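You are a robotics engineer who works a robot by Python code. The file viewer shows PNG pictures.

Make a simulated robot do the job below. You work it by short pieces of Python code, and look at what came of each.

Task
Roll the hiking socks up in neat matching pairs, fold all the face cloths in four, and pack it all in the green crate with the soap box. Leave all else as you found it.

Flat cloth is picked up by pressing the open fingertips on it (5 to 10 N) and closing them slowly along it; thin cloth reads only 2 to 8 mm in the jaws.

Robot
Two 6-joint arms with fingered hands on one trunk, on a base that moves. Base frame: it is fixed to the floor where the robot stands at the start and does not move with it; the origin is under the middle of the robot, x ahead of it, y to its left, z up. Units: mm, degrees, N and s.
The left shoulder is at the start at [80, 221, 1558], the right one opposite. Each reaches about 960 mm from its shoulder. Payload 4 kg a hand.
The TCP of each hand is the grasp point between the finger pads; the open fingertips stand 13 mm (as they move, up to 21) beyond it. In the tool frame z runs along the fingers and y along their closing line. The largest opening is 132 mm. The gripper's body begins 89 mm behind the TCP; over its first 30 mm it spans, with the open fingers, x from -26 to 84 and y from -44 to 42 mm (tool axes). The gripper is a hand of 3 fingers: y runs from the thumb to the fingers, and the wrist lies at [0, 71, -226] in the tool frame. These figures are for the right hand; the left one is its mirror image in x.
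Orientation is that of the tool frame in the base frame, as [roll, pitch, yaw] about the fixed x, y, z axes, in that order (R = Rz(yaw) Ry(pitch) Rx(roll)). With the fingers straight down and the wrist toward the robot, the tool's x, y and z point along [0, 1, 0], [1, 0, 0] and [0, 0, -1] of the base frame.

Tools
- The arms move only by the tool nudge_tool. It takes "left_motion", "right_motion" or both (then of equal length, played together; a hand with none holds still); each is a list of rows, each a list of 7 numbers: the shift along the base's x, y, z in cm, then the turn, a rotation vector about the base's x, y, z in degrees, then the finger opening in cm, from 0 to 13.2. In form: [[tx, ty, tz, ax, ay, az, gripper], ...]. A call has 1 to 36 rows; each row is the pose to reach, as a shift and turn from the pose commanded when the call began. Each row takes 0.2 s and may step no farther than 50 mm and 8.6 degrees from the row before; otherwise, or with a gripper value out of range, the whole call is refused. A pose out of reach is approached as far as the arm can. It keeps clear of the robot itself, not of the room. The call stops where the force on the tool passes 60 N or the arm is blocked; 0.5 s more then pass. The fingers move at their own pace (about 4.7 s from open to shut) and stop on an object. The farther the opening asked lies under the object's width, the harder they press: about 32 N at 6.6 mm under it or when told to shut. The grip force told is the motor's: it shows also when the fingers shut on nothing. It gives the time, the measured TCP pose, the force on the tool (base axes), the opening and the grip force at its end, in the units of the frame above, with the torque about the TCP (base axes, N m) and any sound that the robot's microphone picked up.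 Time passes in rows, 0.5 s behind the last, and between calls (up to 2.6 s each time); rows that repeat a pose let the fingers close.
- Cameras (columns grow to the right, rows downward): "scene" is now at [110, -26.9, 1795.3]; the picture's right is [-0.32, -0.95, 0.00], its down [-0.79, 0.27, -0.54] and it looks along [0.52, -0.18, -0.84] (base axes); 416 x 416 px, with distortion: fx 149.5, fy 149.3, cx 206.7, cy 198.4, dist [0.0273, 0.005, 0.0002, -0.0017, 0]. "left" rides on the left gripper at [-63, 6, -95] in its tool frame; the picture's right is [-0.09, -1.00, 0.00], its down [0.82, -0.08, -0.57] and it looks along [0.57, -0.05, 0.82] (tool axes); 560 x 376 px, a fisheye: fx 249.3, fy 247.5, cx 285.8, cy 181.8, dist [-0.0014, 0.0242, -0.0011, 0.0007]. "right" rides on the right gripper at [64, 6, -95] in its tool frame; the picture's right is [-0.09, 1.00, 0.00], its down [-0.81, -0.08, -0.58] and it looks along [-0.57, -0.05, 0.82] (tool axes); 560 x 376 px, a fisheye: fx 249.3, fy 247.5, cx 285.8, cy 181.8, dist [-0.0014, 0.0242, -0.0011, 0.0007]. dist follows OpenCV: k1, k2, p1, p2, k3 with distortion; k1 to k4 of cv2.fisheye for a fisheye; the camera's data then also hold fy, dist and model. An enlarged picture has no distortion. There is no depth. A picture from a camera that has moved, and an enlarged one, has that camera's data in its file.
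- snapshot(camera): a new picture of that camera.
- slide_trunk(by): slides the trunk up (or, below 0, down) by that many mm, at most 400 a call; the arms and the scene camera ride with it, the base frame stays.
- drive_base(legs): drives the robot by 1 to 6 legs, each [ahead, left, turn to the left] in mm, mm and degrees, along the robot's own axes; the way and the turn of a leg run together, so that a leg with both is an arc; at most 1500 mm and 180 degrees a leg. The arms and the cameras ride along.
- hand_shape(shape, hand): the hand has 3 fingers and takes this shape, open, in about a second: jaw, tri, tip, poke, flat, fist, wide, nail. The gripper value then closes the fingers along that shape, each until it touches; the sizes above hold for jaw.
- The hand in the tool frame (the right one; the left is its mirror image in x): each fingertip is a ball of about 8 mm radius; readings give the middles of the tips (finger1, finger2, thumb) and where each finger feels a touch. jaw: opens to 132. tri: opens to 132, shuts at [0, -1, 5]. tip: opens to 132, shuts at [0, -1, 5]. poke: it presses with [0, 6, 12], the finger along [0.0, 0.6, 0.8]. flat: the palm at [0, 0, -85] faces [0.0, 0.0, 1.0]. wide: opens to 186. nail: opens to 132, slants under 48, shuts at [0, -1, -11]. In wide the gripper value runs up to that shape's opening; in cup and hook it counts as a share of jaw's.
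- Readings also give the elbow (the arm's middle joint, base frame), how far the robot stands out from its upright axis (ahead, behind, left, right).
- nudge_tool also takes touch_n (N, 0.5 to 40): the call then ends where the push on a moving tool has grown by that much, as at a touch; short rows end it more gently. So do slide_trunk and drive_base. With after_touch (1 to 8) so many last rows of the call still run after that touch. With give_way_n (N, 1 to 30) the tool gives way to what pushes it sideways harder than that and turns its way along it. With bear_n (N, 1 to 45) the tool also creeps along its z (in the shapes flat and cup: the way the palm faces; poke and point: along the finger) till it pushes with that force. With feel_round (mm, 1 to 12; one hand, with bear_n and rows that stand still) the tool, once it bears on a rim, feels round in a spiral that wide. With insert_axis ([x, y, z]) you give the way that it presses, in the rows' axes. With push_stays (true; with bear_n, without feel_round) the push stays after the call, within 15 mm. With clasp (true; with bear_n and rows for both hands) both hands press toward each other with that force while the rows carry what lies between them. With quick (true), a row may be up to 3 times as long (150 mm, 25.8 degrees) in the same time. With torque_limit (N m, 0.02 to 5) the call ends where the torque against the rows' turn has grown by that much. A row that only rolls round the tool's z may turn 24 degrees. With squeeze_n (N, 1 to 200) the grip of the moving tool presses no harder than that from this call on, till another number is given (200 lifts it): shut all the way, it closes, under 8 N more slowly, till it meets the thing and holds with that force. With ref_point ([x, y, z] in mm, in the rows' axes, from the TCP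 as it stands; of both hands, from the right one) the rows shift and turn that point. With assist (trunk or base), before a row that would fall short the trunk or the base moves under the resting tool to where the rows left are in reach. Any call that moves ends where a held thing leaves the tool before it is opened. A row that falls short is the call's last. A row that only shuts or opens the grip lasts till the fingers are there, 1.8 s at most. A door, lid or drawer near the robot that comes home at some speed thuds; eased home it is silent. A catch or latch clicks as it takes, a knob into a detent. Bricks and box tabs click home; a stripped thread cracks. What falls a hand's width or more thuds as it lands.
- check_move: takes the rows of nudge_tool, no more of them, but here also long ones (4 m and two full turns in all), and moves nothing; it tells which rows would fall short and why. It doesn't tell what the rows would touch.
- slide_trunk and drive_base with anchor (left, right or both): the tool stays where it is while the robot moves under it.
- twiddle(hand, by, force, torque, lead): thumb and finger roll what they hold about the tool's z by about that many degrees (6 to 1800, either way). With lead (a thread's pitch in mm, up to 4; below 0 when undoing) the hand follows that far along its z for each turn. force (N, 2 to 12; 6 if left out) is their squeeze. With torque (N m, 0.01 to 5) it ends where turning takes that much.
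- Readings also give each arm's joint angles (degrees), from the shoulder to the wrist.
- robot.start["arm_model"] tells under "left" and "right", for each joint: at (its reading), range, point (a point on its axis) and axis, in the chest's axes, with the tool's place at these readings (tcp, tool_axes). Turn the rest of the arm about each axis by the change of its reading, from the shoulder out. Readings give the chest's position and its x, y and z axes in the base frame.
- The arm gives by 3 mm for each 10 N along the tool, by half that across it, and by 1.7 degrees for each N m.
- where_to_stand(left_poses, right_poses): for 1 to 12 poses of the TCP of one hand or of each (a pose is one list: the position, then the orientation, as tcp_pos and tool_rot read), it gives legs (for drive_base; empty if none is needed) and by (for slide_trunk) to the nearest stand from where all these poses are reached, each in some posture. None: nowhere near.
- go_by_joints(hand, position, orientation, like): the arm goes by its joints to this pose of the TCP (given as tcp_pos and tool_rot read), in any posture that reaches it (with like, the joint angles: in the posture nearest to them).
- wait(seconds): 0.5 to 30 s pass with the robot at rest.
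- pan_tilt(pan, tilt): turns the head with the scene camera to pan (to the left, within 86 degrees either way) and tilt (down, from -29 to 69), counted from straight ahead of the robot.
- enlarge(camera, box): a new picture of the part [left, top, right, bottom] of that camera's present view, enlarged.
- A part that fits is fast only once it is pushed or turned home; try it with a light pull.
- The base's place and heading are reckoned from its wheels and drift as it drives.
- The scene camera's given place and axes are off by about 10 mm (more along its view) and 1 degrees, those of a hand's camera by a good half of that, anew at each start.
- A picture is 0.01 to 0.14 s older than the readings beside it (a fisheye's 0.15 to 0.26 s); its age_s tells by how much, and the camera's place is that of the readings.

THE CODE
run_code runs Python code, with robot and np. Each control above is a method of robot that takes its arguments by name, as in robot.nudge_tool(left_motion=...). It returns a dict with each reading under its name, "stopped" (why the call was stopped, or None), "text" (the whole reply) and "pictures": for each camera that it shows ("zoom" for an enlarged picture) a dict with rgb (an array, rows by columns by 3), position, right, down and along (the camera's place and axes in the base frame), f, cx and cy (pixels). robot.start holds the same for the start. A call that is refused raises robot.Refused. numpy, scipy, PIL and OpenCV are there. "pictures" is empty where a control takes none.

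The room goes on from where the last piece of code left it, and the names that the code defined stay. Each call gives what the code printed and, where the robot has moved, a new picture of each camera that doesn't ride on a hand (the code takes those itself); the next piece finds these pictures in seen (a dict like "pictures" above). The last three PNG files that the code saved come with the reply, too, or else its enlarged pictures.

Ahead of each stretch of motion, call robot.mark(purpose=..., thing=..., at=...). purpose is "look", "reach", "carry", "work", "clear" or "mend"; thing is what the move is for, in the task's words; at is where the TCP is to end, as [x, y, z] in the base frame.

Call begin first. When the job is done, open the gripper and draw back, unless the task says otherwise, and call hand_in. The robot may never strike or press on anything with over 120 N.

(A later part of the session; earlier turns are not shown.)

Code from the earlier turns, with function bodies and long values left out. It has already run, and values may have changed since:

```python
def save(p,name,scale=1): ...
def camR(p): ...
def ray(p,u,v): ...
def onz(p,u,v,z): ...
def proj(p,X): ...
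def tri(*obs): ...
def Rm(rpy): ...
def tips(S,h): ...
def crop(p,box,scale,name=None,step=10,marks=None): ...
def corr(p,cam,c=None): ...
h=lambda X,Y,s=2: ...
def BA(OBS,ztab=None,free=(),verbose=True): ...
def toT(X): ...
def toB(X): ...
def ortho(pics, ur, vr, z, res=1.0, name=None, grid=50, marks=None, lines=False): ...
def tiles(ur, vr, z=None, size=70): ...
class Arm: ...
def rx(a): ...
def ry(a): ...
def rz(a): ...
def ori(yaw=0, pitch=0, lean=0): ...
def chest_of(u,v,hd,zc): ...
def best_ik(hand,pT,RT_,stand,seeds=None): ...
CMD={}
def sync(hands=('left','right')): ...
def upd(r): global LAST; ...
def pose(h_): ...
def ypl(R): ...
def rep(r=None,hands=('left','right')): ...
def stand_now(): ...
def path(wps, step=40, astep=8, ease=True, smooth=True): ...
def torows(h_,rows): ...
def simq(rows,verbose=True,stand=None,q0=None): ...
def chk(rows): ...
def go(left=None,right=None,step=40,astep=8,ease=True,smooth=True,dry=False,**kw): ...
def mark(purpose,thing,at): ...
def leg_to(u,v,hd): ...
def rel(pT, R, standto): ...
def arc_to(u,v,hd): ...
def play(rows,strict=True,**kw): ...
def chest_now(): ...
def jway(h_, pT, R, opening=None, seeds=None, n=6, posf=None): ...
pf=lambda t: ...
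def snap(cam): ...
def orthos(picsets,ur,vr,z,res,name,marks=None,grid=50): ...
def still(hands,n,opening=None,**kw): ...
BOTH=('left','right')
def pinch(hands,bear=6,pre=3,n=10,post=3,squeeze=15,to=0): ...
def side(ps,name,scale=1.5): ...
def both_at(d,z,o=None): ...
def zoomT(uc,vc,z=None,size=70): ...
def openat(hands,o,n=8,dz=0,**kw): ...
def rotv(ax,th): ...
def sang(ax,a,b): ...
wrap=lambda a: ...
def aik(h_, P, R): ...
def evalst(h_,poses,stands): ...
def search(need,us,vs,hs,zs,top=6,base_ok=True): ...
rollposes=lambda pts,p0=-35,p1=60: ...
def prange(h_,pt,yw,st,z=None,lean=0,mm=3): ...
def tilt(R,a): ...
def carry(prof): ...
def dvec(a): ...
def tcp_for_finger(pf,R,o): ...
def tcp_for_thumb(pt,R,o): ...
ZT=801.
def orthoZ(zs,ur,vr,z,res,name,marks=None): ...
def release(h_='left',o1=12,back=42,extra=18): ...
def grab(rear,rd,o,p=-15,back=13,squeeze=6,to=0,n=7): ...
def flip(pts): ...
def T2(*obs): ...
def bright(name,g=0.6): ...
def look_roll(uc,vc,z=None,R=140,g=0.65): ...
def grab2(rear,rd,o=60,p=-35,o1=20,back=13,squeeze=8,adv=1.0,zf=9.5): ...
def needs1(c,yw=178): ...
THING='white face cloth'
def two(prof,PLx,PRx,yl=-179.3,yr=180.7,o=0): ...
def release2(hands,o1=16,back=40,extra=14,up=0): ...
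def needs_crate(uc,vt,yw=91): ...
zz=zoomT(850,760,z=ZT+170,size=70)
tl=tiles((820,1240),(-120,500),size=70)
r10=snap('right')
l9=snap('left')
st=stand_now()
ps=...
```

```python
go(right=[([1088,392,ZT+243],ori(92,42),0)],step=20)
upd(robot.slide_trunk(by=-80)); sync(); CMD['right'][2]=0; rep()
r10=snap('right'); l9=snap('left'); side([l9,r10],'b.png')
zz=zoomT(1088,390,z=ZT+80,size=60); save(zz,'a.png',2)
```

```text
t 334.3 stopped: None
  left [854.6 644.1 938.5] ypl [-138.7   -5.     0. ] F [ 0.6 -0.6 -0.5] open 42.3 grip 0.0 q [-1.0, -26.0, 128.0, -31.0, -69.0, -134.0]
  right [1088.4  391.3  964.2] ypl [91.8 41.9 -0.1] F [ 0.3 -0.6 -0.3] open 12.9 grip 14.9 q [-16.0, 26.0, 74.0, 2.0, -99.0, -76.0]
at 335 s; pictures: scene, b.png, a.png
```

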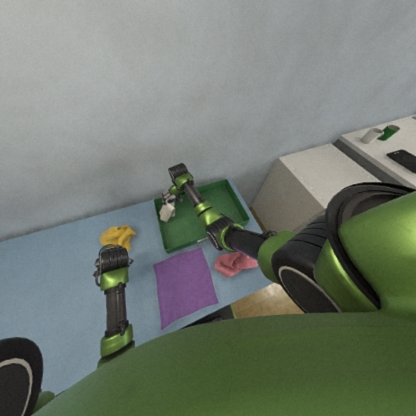

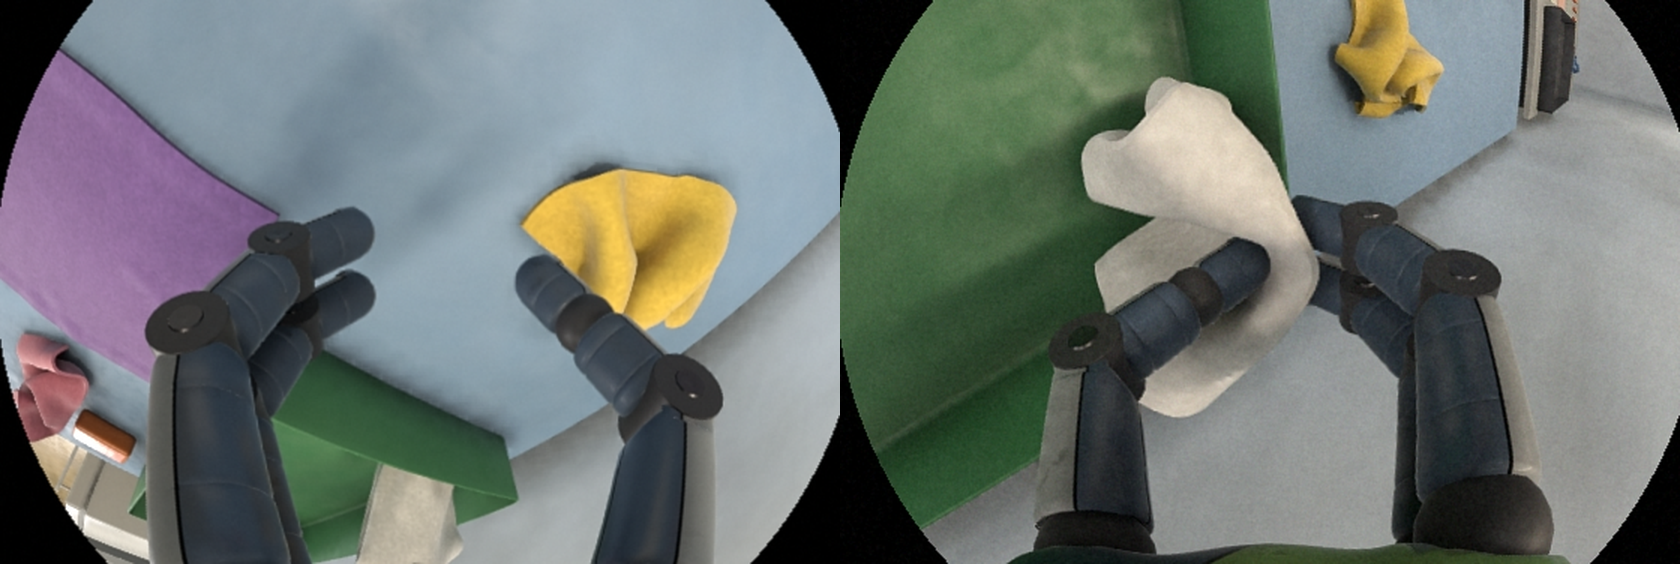

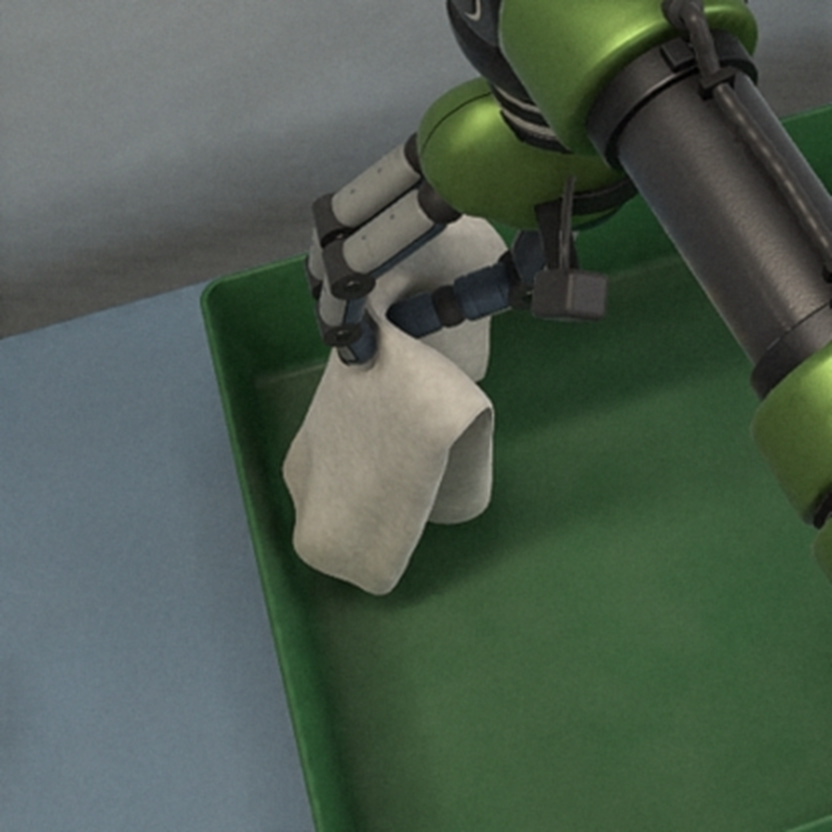

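```python
go(right=[([1088,392,ZT+140],ori(92,45),0),([1088,368,ZT+118],ori(92,48),0),([1089,325,ZT+88],ori(92,50),0),([1090,285,ZT+58],ori(92,50),0)],step=18); rep(hands=['right'])
r10=snap('right'); side([r10],'b.png')
zz=zoomT(1088,350,z=ZT+30,size=60); save(zz,'a.png',2)
```

```text
t 337.9 stopped: None
  right [1089.8  285.   858.2] ypl [92.5 49.9 -0.2] F [ 0.5 -0.3  0.3] open 12.9 grip 15.2 q [-2.0, 25.0, 54.0, 10.0, -80.0, -93.0]
   right joints allow a turn about the tool's z of : [40.0, -70.0]
at 338 s; pictures: scene, b.png, a.png
```

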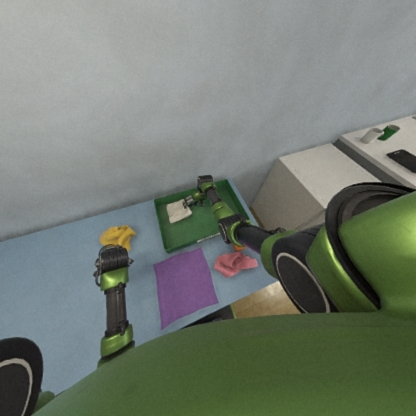

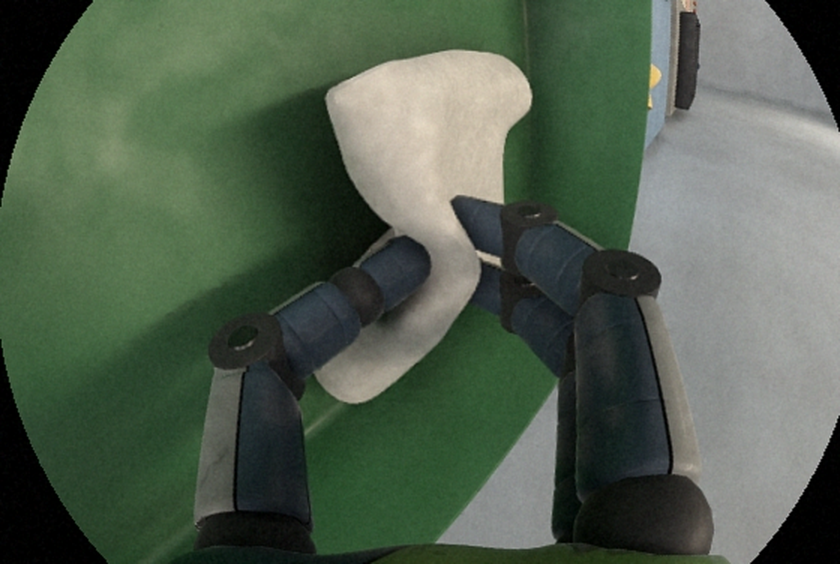

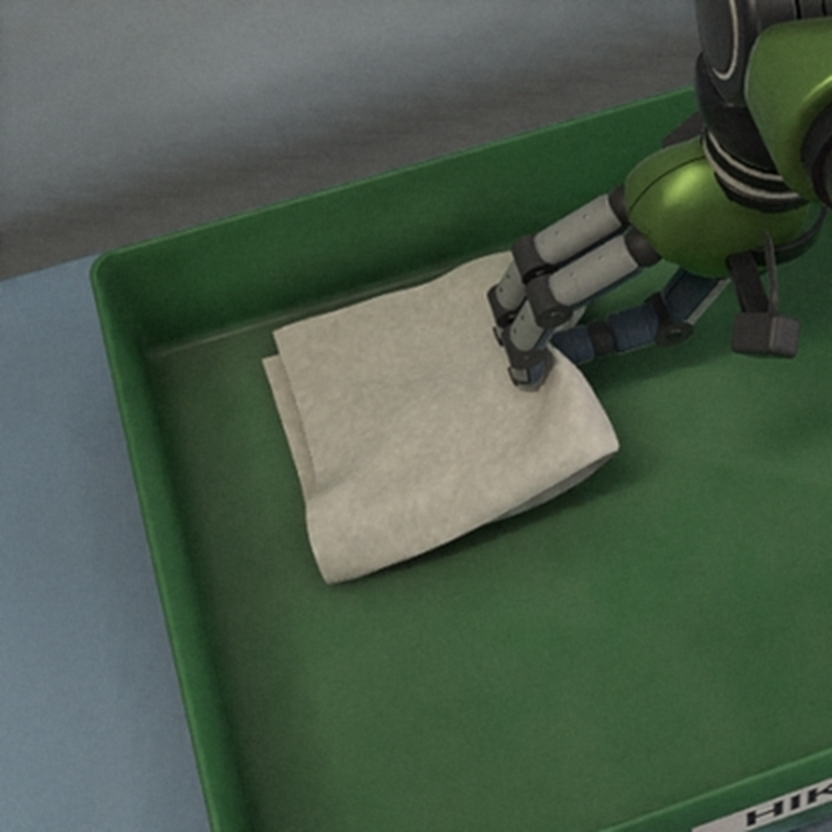

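```python
go(right=[([1092,296,ZT+42],ori(92,50),0),([1093,315,ZT+33],ori(92,50),0)],step=14); rep(hands=['right'])
mark('clear',THING,[1093,265,ZT+80])
release2(['right'],o1=16,back=48,up=10); rep(hands=['right'])
r10=snap('right'); side([r10],'b.png')
zz=zoomT(1088,360,z=ZT+30,size=55); save(zz,'a.png',2)
orthoZ([zz],(960,1230),(230,500),ZT+22,0.4,'c.png')
```

```text
t 339.2 stopped: None
  right [1093.5  315.2  834.2] ypl [92.4 49.9 -0.2] F [ 0.4 -0.8  0.7] open 12.9 grip 14.5 q [-5.0, 29.0, 45.0, 10.0, -73.0, -91.0]
   right joints allow a turn about the tool's z of : [20.0, -70.0]
t 341.0 stopped: None
  right [1094.3  271.5  876.6] ypl [92.5 49.9 -0.2] F [ 0.2 -0.3 -0.3] open 41.4 grip 0.1 q [-0.0, 25.0, 58.0, 10.0, -83.0, -94.0]
   right joints allow a turn about the tool's z of : [40.0, -70.0]
at 341 s; pictures: scene, b.png, a.png, c.png
```

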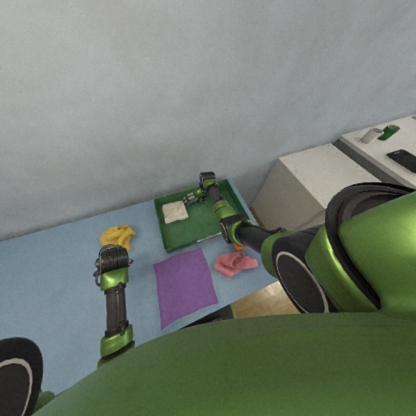

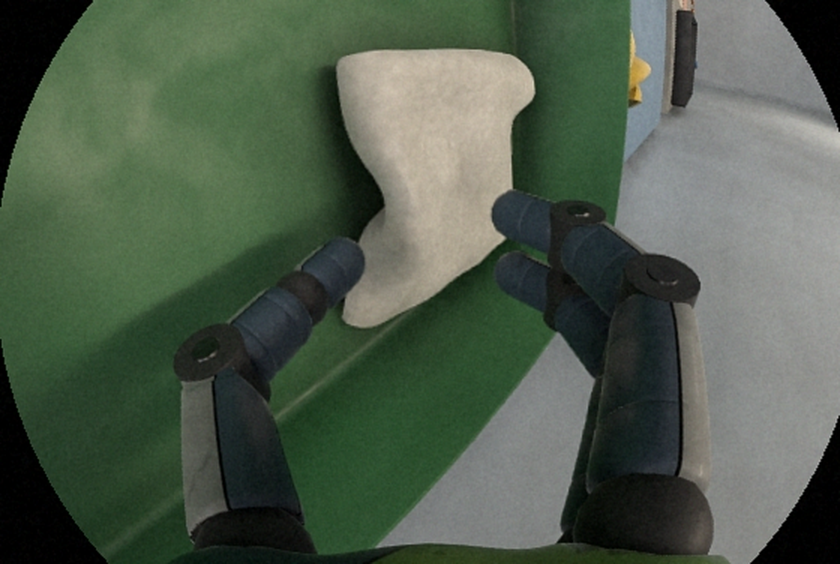

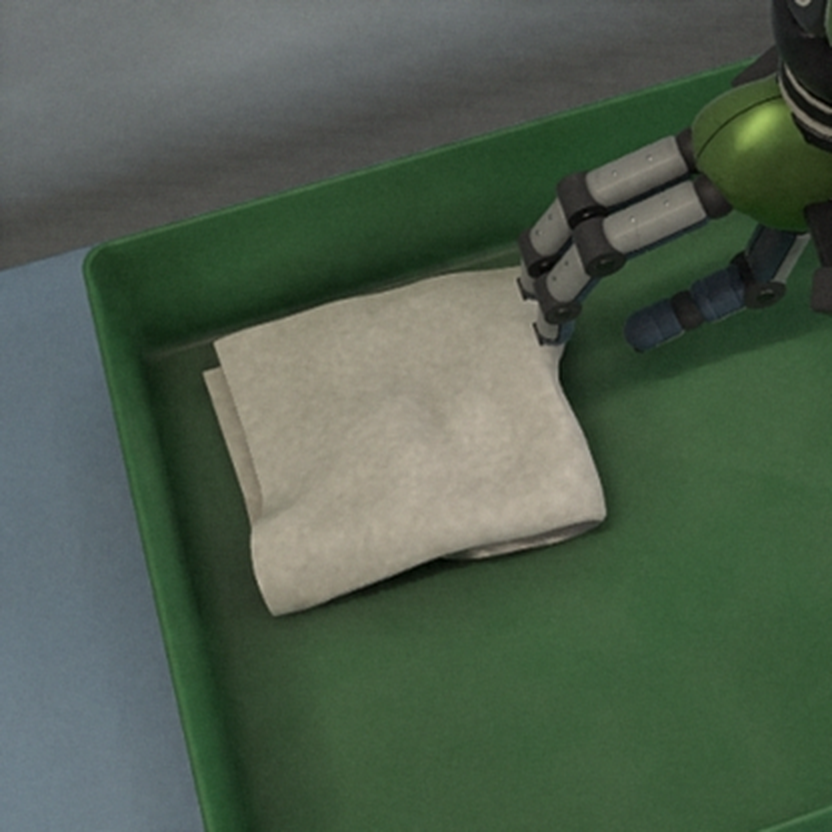

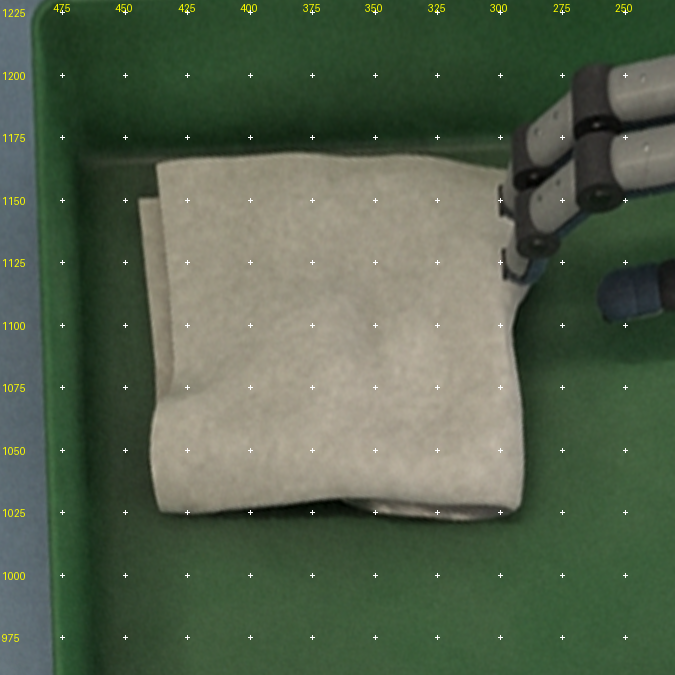

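```python
THING='purple face cloth'
mark('reach',THING,[685,303,ZT+85])
upd(robot.slide_trunk(by=80)); sync()
upd(robot.drive_base(legs=[arc_to(268,405,1.5)])); sync(); rep(); print(stand_now())
tl=tiles((500,860),(230,580),size=60)
ortho(tl,(480,880),(200,600),ZT+3,0.5,'a.png',grid=50)
```

```text
t 345.1 stopped: None
  left [ 628.7  689.  1017.9] ypl [-136.5   -5.    -0.1] F [ 1.4 -0.3  0.2] open 42.3 grip 0.0 q [-1.0, -26.0, 127.0, -31.0, -68.0, -134.0]
  right [882.1 326.3 956.1] ypl [94.2 50.1  0.5] F [-0.2 -0.9 -0.3] open 41.4 grip 0.0 q [-0.0, 26.0, 57.0, 10.0, -83.0, -94.0]
(np.float64(272.732763846399), np.float64(401.7545140066311), np.float64(1.4727174896744284), 1560.1)
at 345 s; pictures: scene, a.png
```

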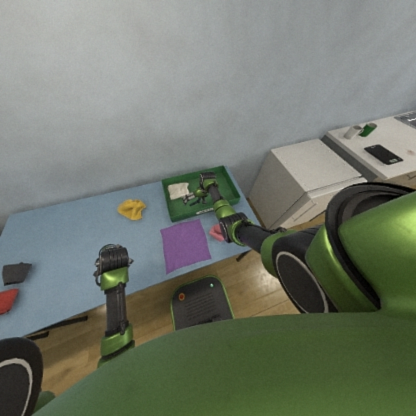

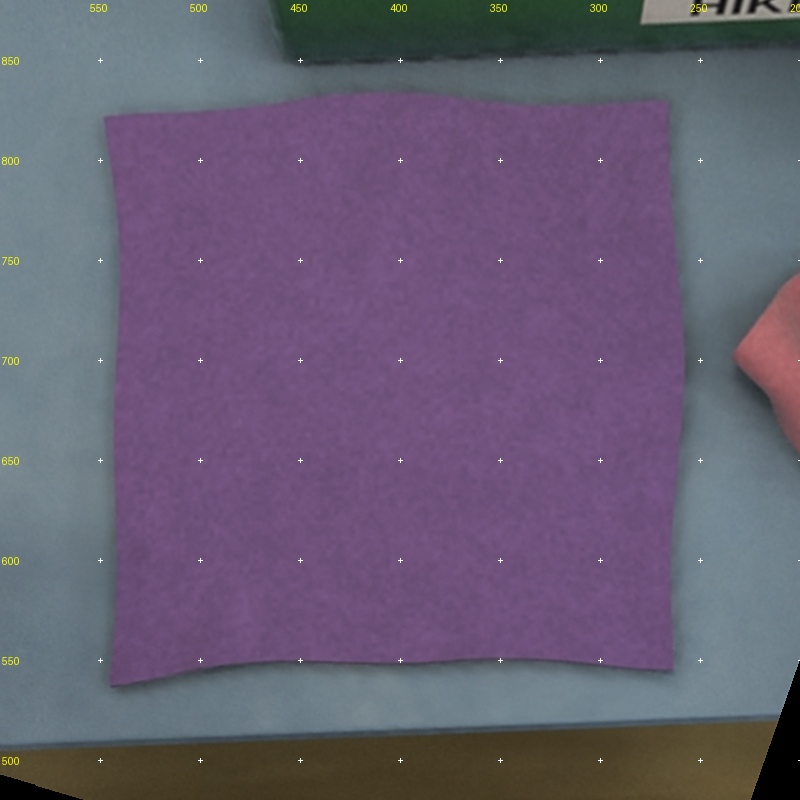

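```python
PLw=np.array([685.5,503.]); PRw=np.array([690,303.]); yl=-178.7; yr=181.3
W=dict(left=jway('left',np.r_[PLw,ZT+70],ori(yl),48,n=4)+[(np.r_[PLw,ZT+17],ori(yl),48)],right=jway('right',np.r_[PRw,ZT+70],ori(yr),48,n=4,posf=lambda t:np.array([t**.7,t,t**2.5]))+[(np.r_[PRw,ZT+17],ori(yr),48)])
for w in W['right']: print(w[0],ypl(w[1]))
go(**W); rep()
l8=snap('left'); r8=snap('right')
mark('work',THING,np.r_[PLw,ZT+14])
pinch(BOTH,bear=6,pre=3,n=8,post=1,squeeze=12); rep()
l9=snap('left'); r9=snap('right'); side([l9,r9],'a.png')
orthos([[corr(l8,'left')],[corr(r8,'right')]],(480,880),(200,600),ZT+3,0.6,'c.png',marks=[(537,545),(822,548),(545,263),(830,266),PLw,PRw])
```

```text
[809.3 320.4 953.4] [121.4  39.3 -11.3]
[763.8 314.6 941.1] [142.6  25.7 -13.6]
[725.  308.8 914.6] [161.8  12.   -9.4]
[690. 303. 871.] [-178.7   -0.     0. ]
[690. 303. 818.] [-178.7   -0.     0. ]
t 348.8 stopped: None
  left [684.3 502.6 818.5] ypl [-178.8   -0.2    0.1] F [0.2 0.1 0.2] open 46.5 grip 0.0 q [-27.0, -9.0, 82.0, -27.0, -38.0, -138.0]
  right [688.3 302.8 819. ] ypl [-178.6    0.1    0. ] F [ 0.2 -0.1  0.3] open 46.8 grip 0.0 q [-23.0, -10.0, 83.0, -24.0, -38.0, -142.0]
   left joints allow a turn about the tool's z of : [10.0, -330.0]
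   right joints allow a turn about the tool's z of : [330.0, -10.0]
t 353.6 stopped: None
  left [683.9 502.3 815.8] ypl [-178.8   -0.2    0.2] F [-0.1 -0.6  4.7] open 11.4 grip 11.9 q [-27.0, -9.0, 81.0, -27.0, -38.0, -137.0]
  right [688.4 303.4 814.8] ypl [-178.6    0.1    0.1] F [-0.1 -0.9  6.8] open 11.7 grip 11.3 q [-23.0, -10.0, 82.0, -25.0, -37.0, -141.0]
   left_mean force : [-0.21, 0.18, 5.27]
   right_mean force : [0.1, -0.62, 4.97]
   left joints allow a turn about the tool's z of : [10.0, -330.0]
   right joints allow a turn about the tool's z of : [330.0, -10.0]
at 354 s; pictures: scene, a.png, c.png
```

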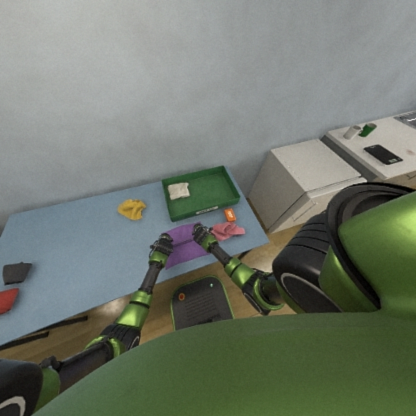

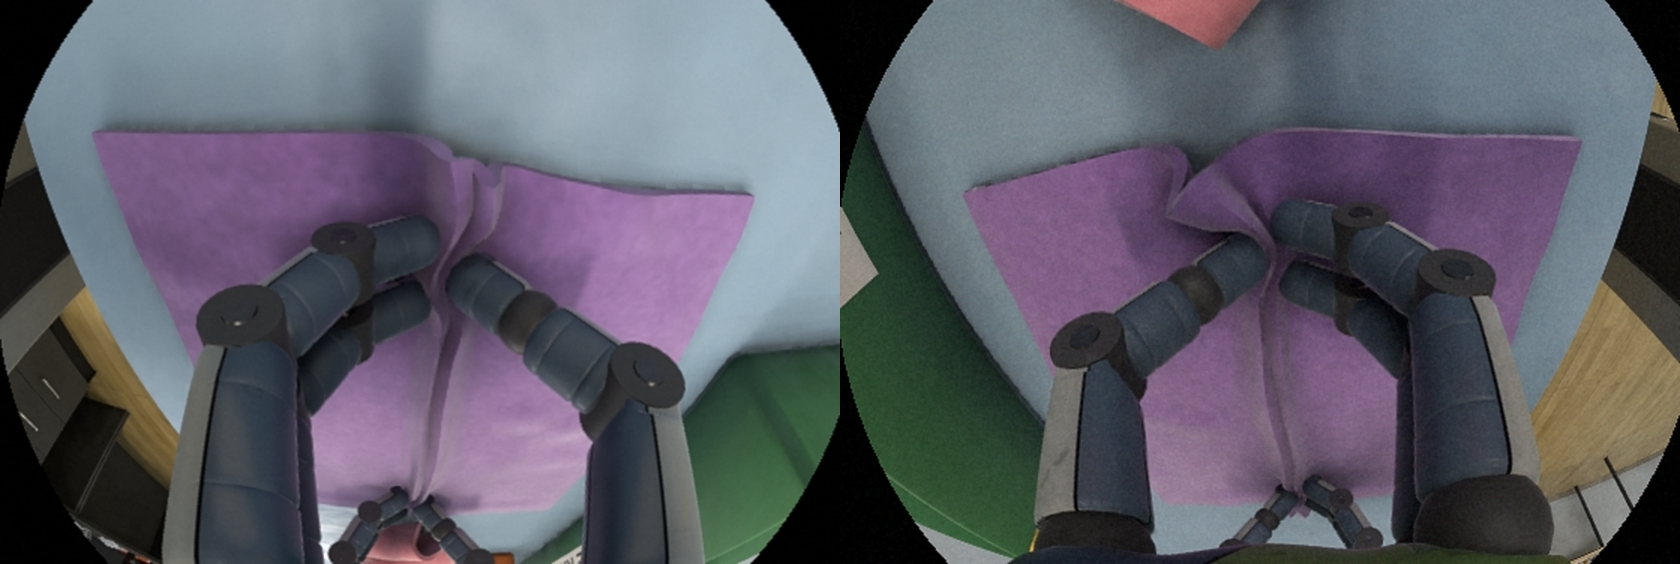

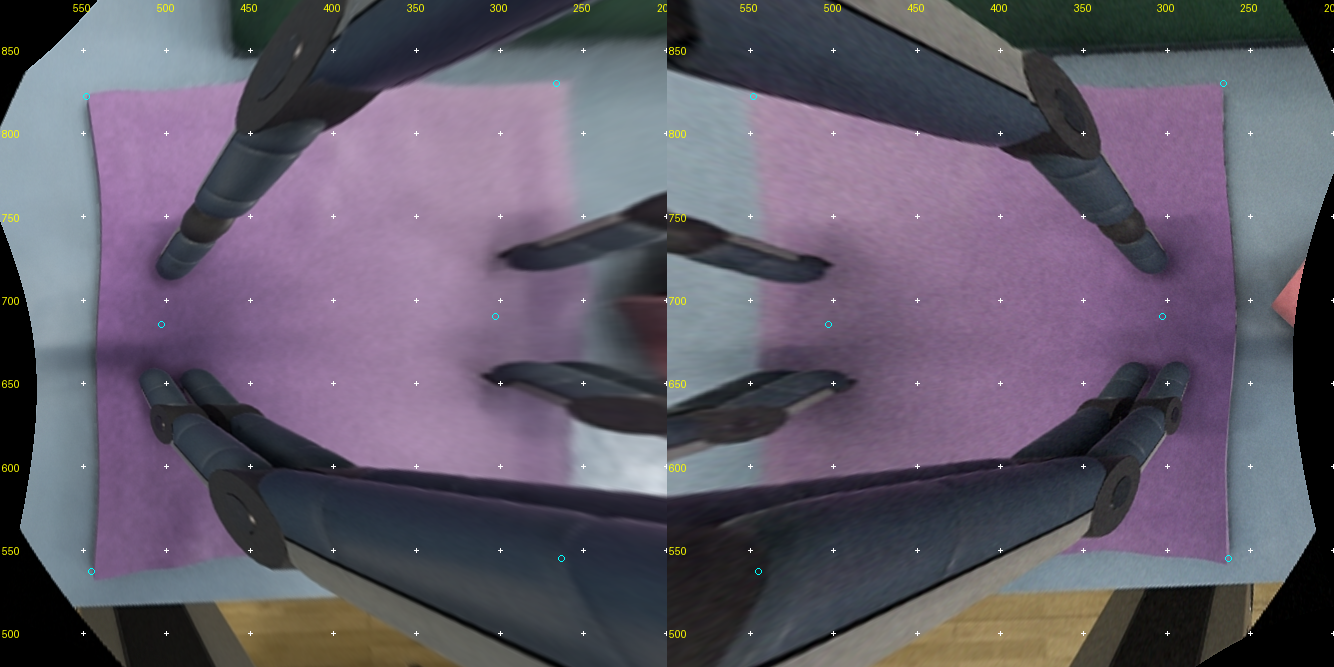

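```python
CMD['left'][2]=0; CMD['right'][2]=0
PLw2=PLw+[-1,-2.]; PRw2=PRw+[-1.5,2.]
go(**two([(4,45,0),(30,115,-3),(53,152,-6)],PLw2,PRw2,yl,yr),step=24)
l9=snap('left'); r9=snap('right'); side([l9,r9],'a.png')
go(**two([(36,130,-10),(0,102,-18),(-45,68,-28),(-85,42,-36),(-112,26,-42)],PLw2,PRw2,yl,yr),step=22); rep()
mark('clear',THING,[540,503,ZT+60])
release2(BOTH,back=36); rep()
l9=snap('left'); r9=snap('right'); side([l9,r9],'c.png')
zz=zoomT(630,405,size=66); orthoZ([zz],(490,760),(225,585),ZT+8,0.4,'b.png')
```

```text
t 360.3 stopped: None
  left [572.3 501.3 825.1] ypl [-178.5  -41.7   -0.1] F [-0.  -1.4 -0.3] open 9.0 grip 12.1 q [-82.0, -22.0, 71.0, -89.0, -78.0, -50.0]
  right [576.  305.  825.4] ypl [-178.9  -42.2   -0.4] F [ 0.8  2.  -1. ] open 9.6 grip 11.7 q [-82.0, -23.0, 72.0, -89.0, -79.0, -49.0]
   left joints allow a turn about the tool's z of : [70.0, -260.0]
   right joints allow a turn about the tool's z of : [260.0, -60.0]
t 362.2 stopped: None
  left [540.5 501.5 856.5] ypl [-178.5  -41.6   -0.1] F [ 0.2 -1.2 -1.1] open 38.4 grip 0.1 q [-96.0, -26.0, 81.0, -80.0, -90.0, -55.0]
  right [544.3 304.  856.6] ypl [-178.8  -42.1   -0.3] F [ 0.5  1.7 -1.1] open 39.6 grip 0.0 q [-98.0, -27.0, 81.0, -79.0, -92.0, -53.0]
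   left joints allow a turn about the tool's z of : [80.0, -260.0]
   right joints allow a turn about the tool's z of : [360.0, -140.0]
at 362 s; pictures: scene, a.png, c.png, b.png
```

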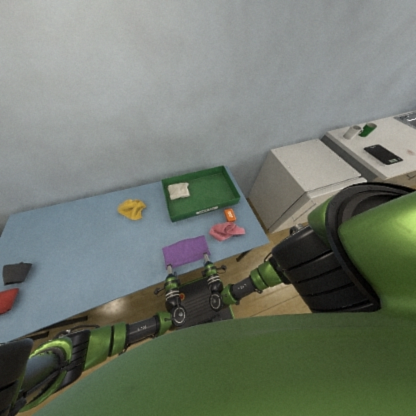

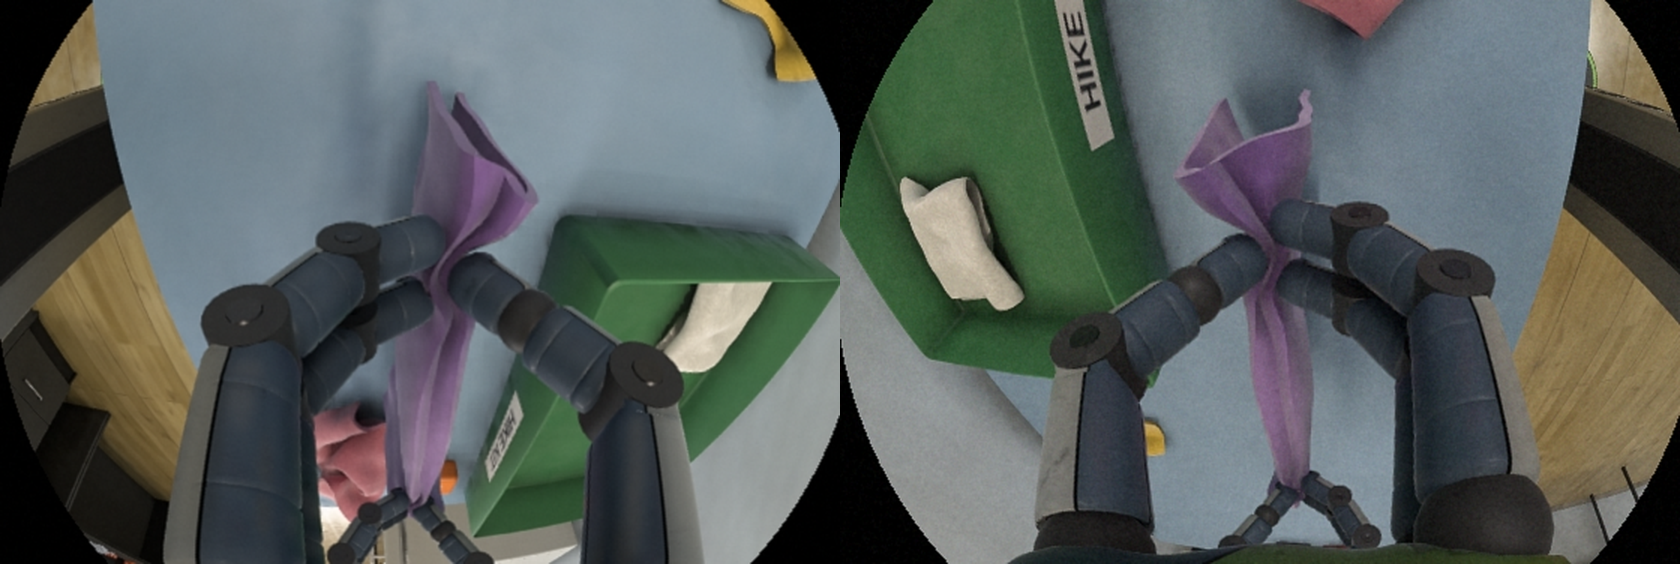

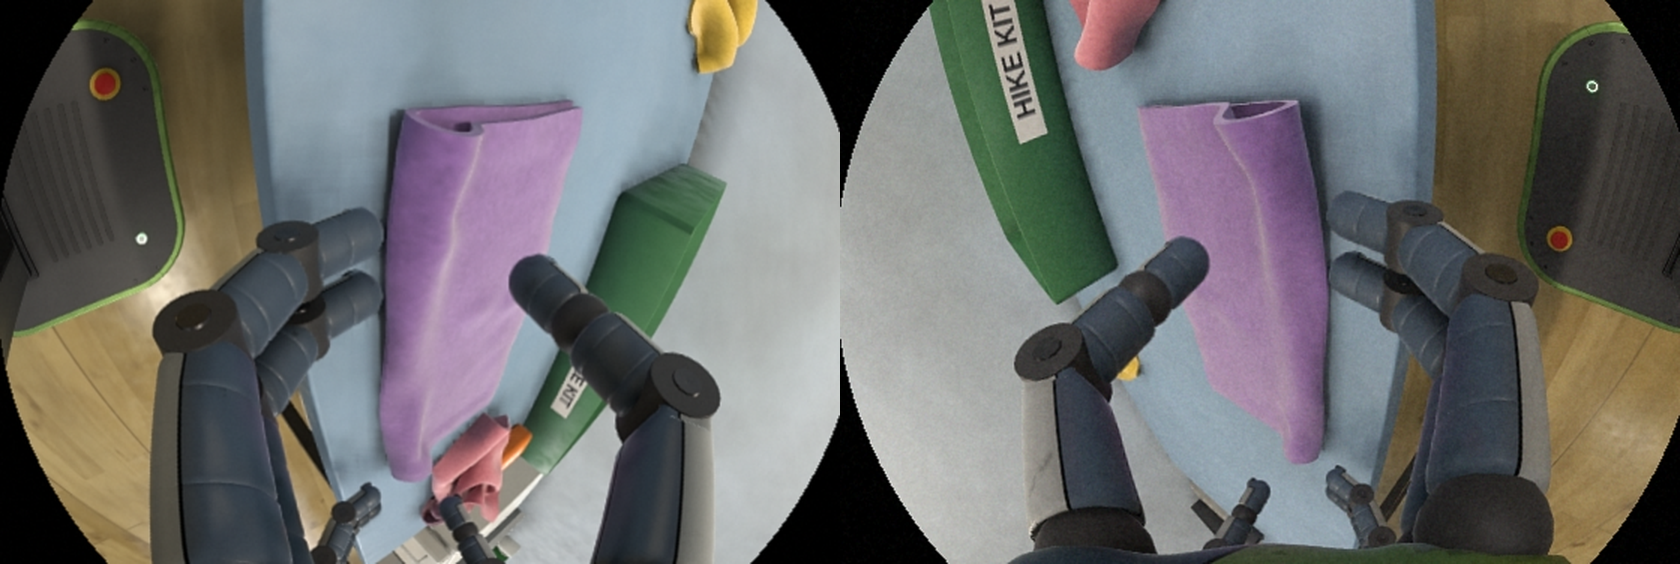

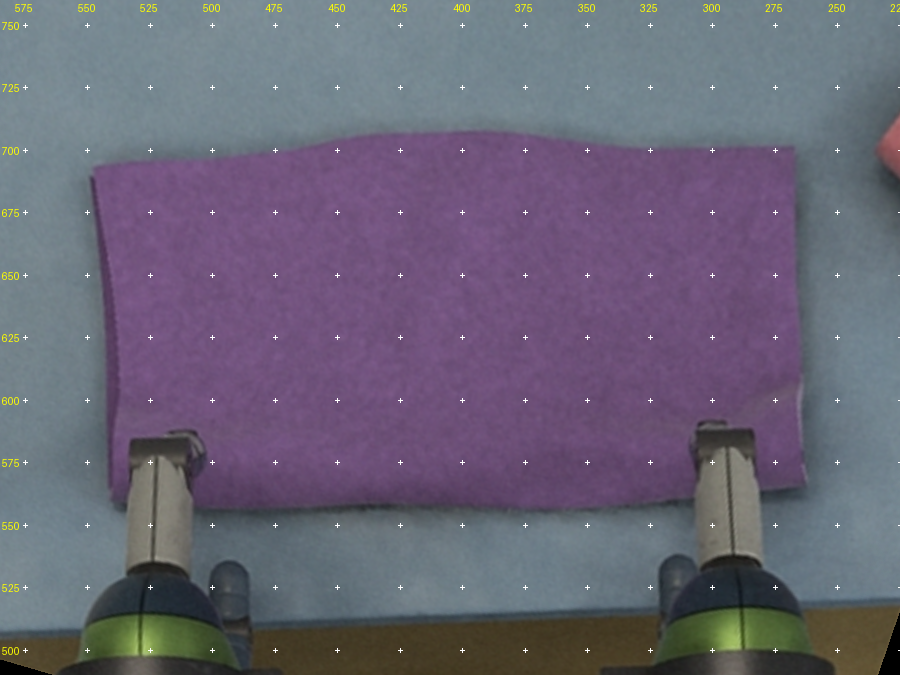

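```python
def needs_cr(uc,vt,yw=92,ln=6):
    return [([uc,vt,ZT+243],ori(yw,40)),([uc,vt,ZT+140],ori(yw,44,ln)),([uc,vt-107,ZT+58],ori(yw,44,ln)),([uc,vt-75,ZT+35],ori(yw,44,ln)),([uc,vt-120,ZT+80],ori(yw,44,ln))]
search({'right':needs_cr(935,392)},range(270,500,20),range(380,460,20),[1.5],[1560,1520,1480],top=5)
PC=np.array([622,403.])
mark('reach',THING,np.r_[PC,ZT+23])
W=dict(left=[([570,560,ZT+100],ori(-168,-30),44),([630,680,ZT+220],ori(-137,-5),44),(None,None,None)],right=jway('right',np.r_[PC,ZT+62],ori(91.5),56,n=2)+[(np.r_[PC,ZT+23],ori(91.5),56)])
go(**W); rep(hands=['right'])
r8=snap('right')
mark('work',THING,np.r_[PC,ZT+18])
pinch(['right'],bear=7,pre=4,n=9,post=1,squeeze=15); rep(hands=['right'])
r9=snap('right'); CMD['right'][2]=0; side([r8,r9],'a.png')
```

```text
[ 410.   380.     1.5 1560. ] 9.0
[ 410.   400.     1.5 1560. ] 8.7
[ 410.   420.     1.5 1560. ] 8.5
[ 410.   440.     1.5 1560. ] 8.3
[ 430.   380.     1.5 1560. ] 8.1
t 365.9 stopped: None
  right [622.  403.2 822. ] ypl [91.4 -0.2 -0.1] F [ 0.8 -0.4  0.6] open 55.5 grip 0.1 q [-47.0, 6.0, 66.0, -27.0, -102.0, -42.0]
   left joints allow a turn about the tool's z of : [20.0, -60.0]
   right joints allow a turn about the tool's z of : [220.0, -120.0]
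t 371.1 stopped: None
  right [621.9 404.1 817.8] ypl [91.4 -0.1 -0.2] F [0.6 0.6 7.1] open 15.9 grip 14.9 q [-47.0, 6.0, 64.0, -27.0, -101.0, -41.0]
   left_mean force : [0.42, -0.21, -0.48]
   right_mean force : [0.56, 0.19, 5.89]
   right joints allow a turn about the tool's z of : [220.0, -120.0]
at 371 s; pictures: scene, a.png
```

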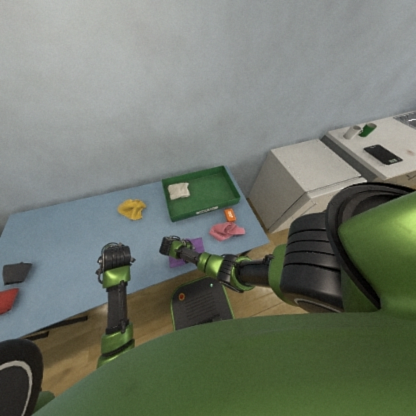

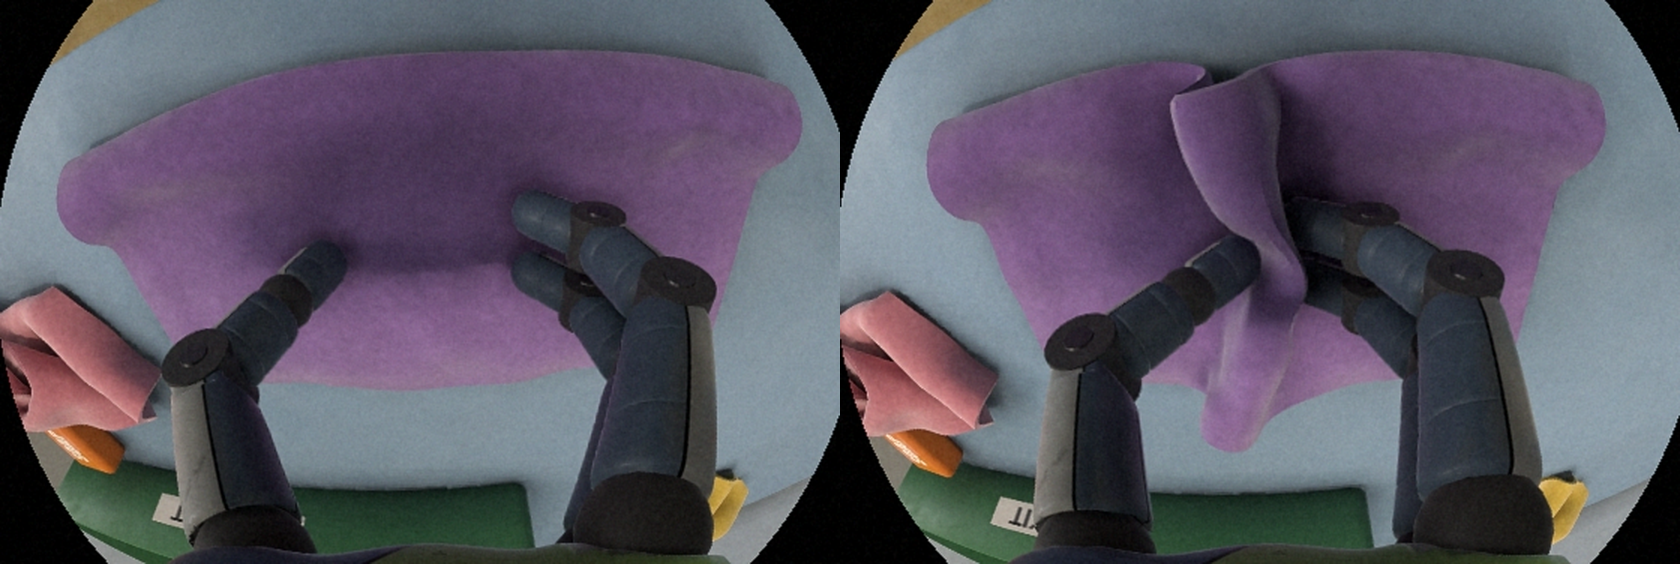

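```python
mark('carry',THING,[935,317,ZT+35])
go(right=[(np.r_[PC,ZT+50],ori(91.5,3),0),(np.r_[PC+[5,-3],ZT+105],ori(91.5,12),0),([660,398,ZT+178],ori(92,24),0),([730,392,ZT+232],ori(92,34),0),([797,388,ZT+248],ori(92,40),0)],step=28); rep(hands=['right'])
upd(robot.drive_base(legs=[[138,0,0]])); sync(); CMD['right'][2]=0; rep(); print(stand_now())
r10=snap('right'); l9=snap('left'); side([l9,r10],'b.png')
tl=tiles((820,1240),(100,500),size=70)
ortho(tl,(800,1270),(80,520),ZT+4,0.6,'a.png',grid=50,marks=[pose('right')[0]]);
```

```text
t 374.4 stopped: None
  right [ 797.1  386.4 1046.7] ypl [92.2 39.9 -0.3] F [ 0.1 -0.6 -0.7] open 12.0 grip 14.6 q [-13.0, 12.0, 95.0, -0.0, -107.0, -78.0]
   right joints allow a turn about the tool's z of : [10.0, -90.0]
t 377.0 stopped: None
  left [ 767.9  685.6 1019.2] ypl [-136.9   -4.9   -0.1] F [ 0.8 -0.3 -0.1] open 42.9 grip 0.0 q [-3.0, -25.0, 127.0, -32.0, -70.0, -133.0]
  right [ 934.9  391.6 1046.9] ypl [92.2 40.  -0.1] F [ 0.5 -0.8 -0.3] open 12.0 grip 14.7 q [-13.0, 12.0, 95.0, -0.0, -107.0, -78.0]
(np.float64(412.1175455367195), np.float64(407.6648975087135), np.float64(1.4727174896744284), 1560.1)
at 378 s; pictures: scene, b.png, a.png
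```

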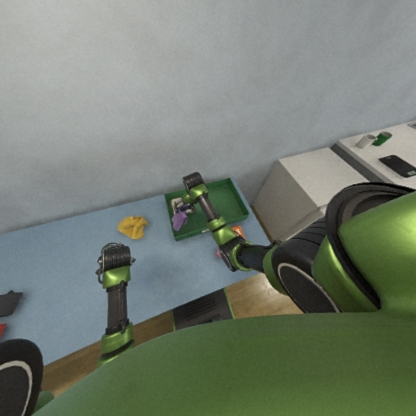

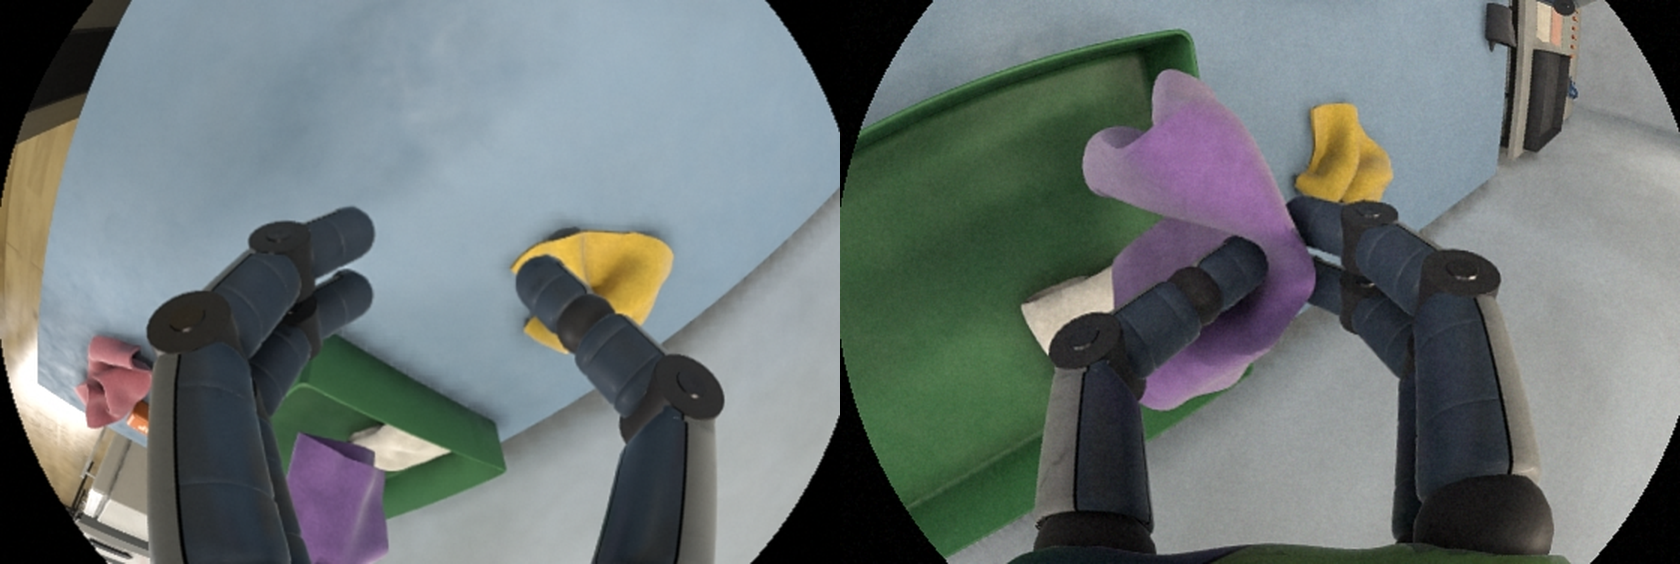

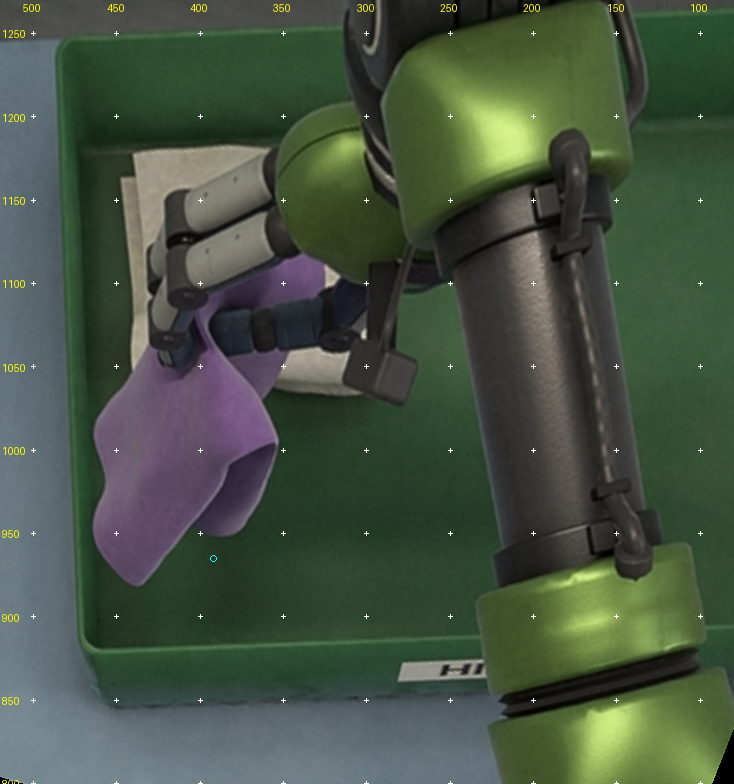

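```python
def lay_in(uc,vt,yw=92,ln=5,back=30):
    go(right=[([uc,vt,ZT+170],ori(yw,43,ln*.6),0),([uc,vt-2,ZT+138],ori(yw,45,ln),0),([uc+1,vt-24,ZT+118],ori(yw,47,ln),0),([uc+2,vt-67,ZT+88],ori(yw,47,ln),0),([uc+3,vt-107,ZT+58],ori(yw,47,ln),0)],step=20); rep(hands=['right'])
    r10=snap('right'); side([r10],'b.png')
    zz=zoomT(uc,vt-40,z=ZT+30,size=58); save(zz,'a.png',2); return zz
zz=lay_in(938,390)
```

```text
t 381.5 stopped: None
  right [941.7 282.5 858.2] ypl [91.7 46.9  5.3] F [ 0.6 -0.   0. ] open 11.7 grip 15.4 q [4.0, 19.0, 51.0, 7.0, -74.0, -100.0]
   right joints allow a turn about the tool's z of : [30.0, -60.0]
at 382 s; pictures: scene, b.png, a.png
```

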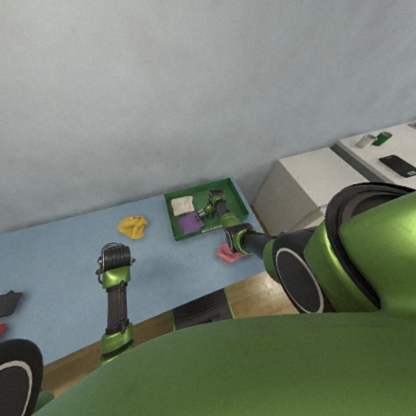

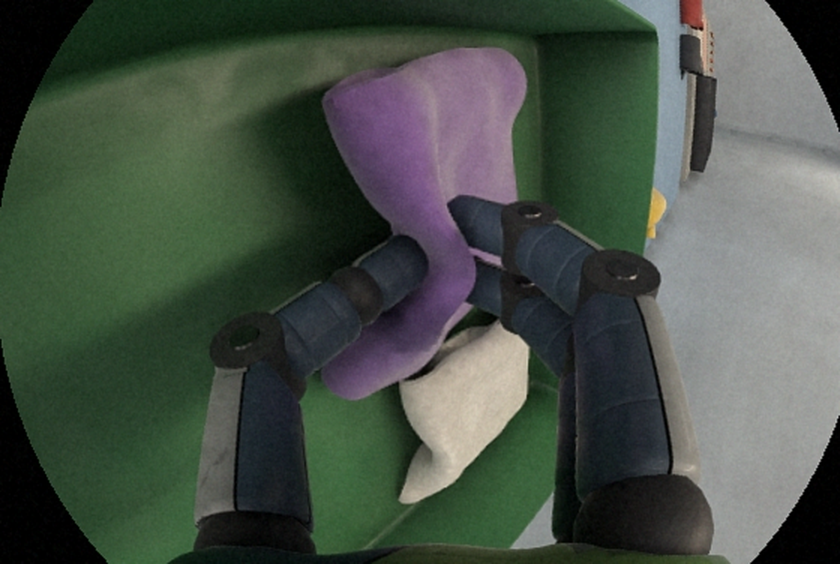

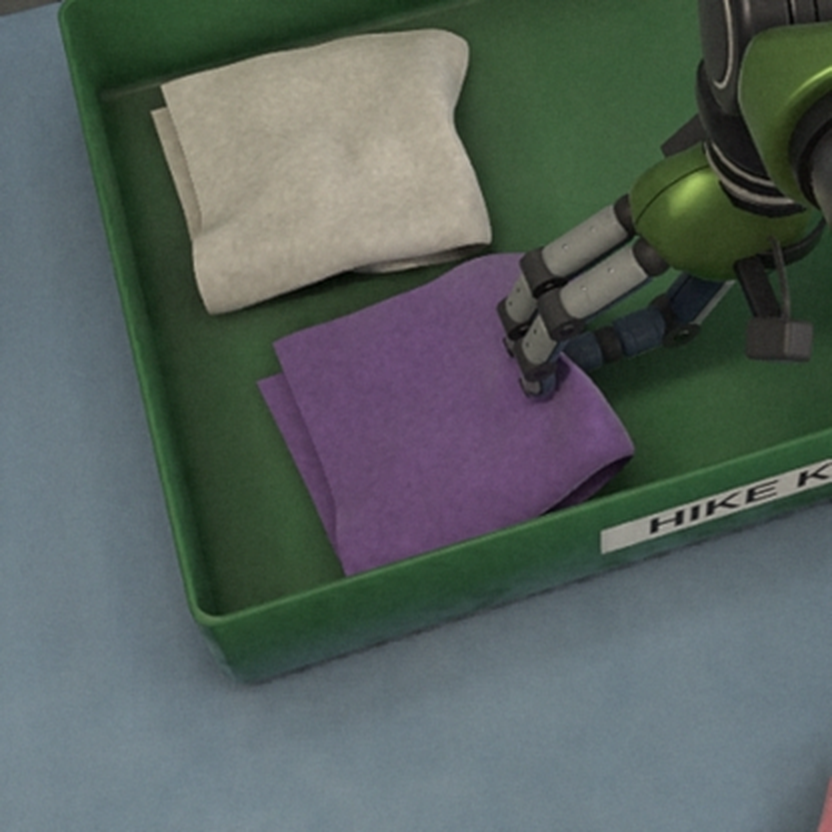

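```python
go(right=[([942,296,ZT+42],ori(92,47,5),0),([942,320,ZT+34],ori(92,47,5),0)],step=14); rep(hands=['right'])
mark('clear',THING,[942,270,ZT+80])
release2(['right'],o1=16,back=48,up=10); rep(hands=['right'])
r10=snap('right'); side([r10],'b.png')
zz=zoomT(1020,360,z=ZT+30,size=62)
orthoZ([zz],(820,1230),(230,500),ZT+22,0.5,'c.png')
zp=zoomT(690,110,z=ZT+30,size=50); save(zp,'a.png',2)
```

```text
t 383.2 stopped: None
  right [942.8 319.7 834.4] ypl [91.8 46.8  5.3] F [-0.  -1.3  1.1] open 11.7 grip 14.7 q [-0.0, 22.0, 41.0, 7.0, -67.0, -96.0]
   right joints allow a turn about the tool's z of : [20.0, -60.0]
t 384.9 stopped: None
  right [949.2 276.4 877. ] ypl [91.8 46.8  5.3] F [ 0.3 -0.9  0. ] open 41.7 grip 0.0 q [5.0, 19.0, 54.0, 6.0, -78.0, -100.0]
   right joints allow a turn about the tool's z of : [40.0, -60.0]
at 385 s; pictures: scene, b.png, c.png, a.png
```

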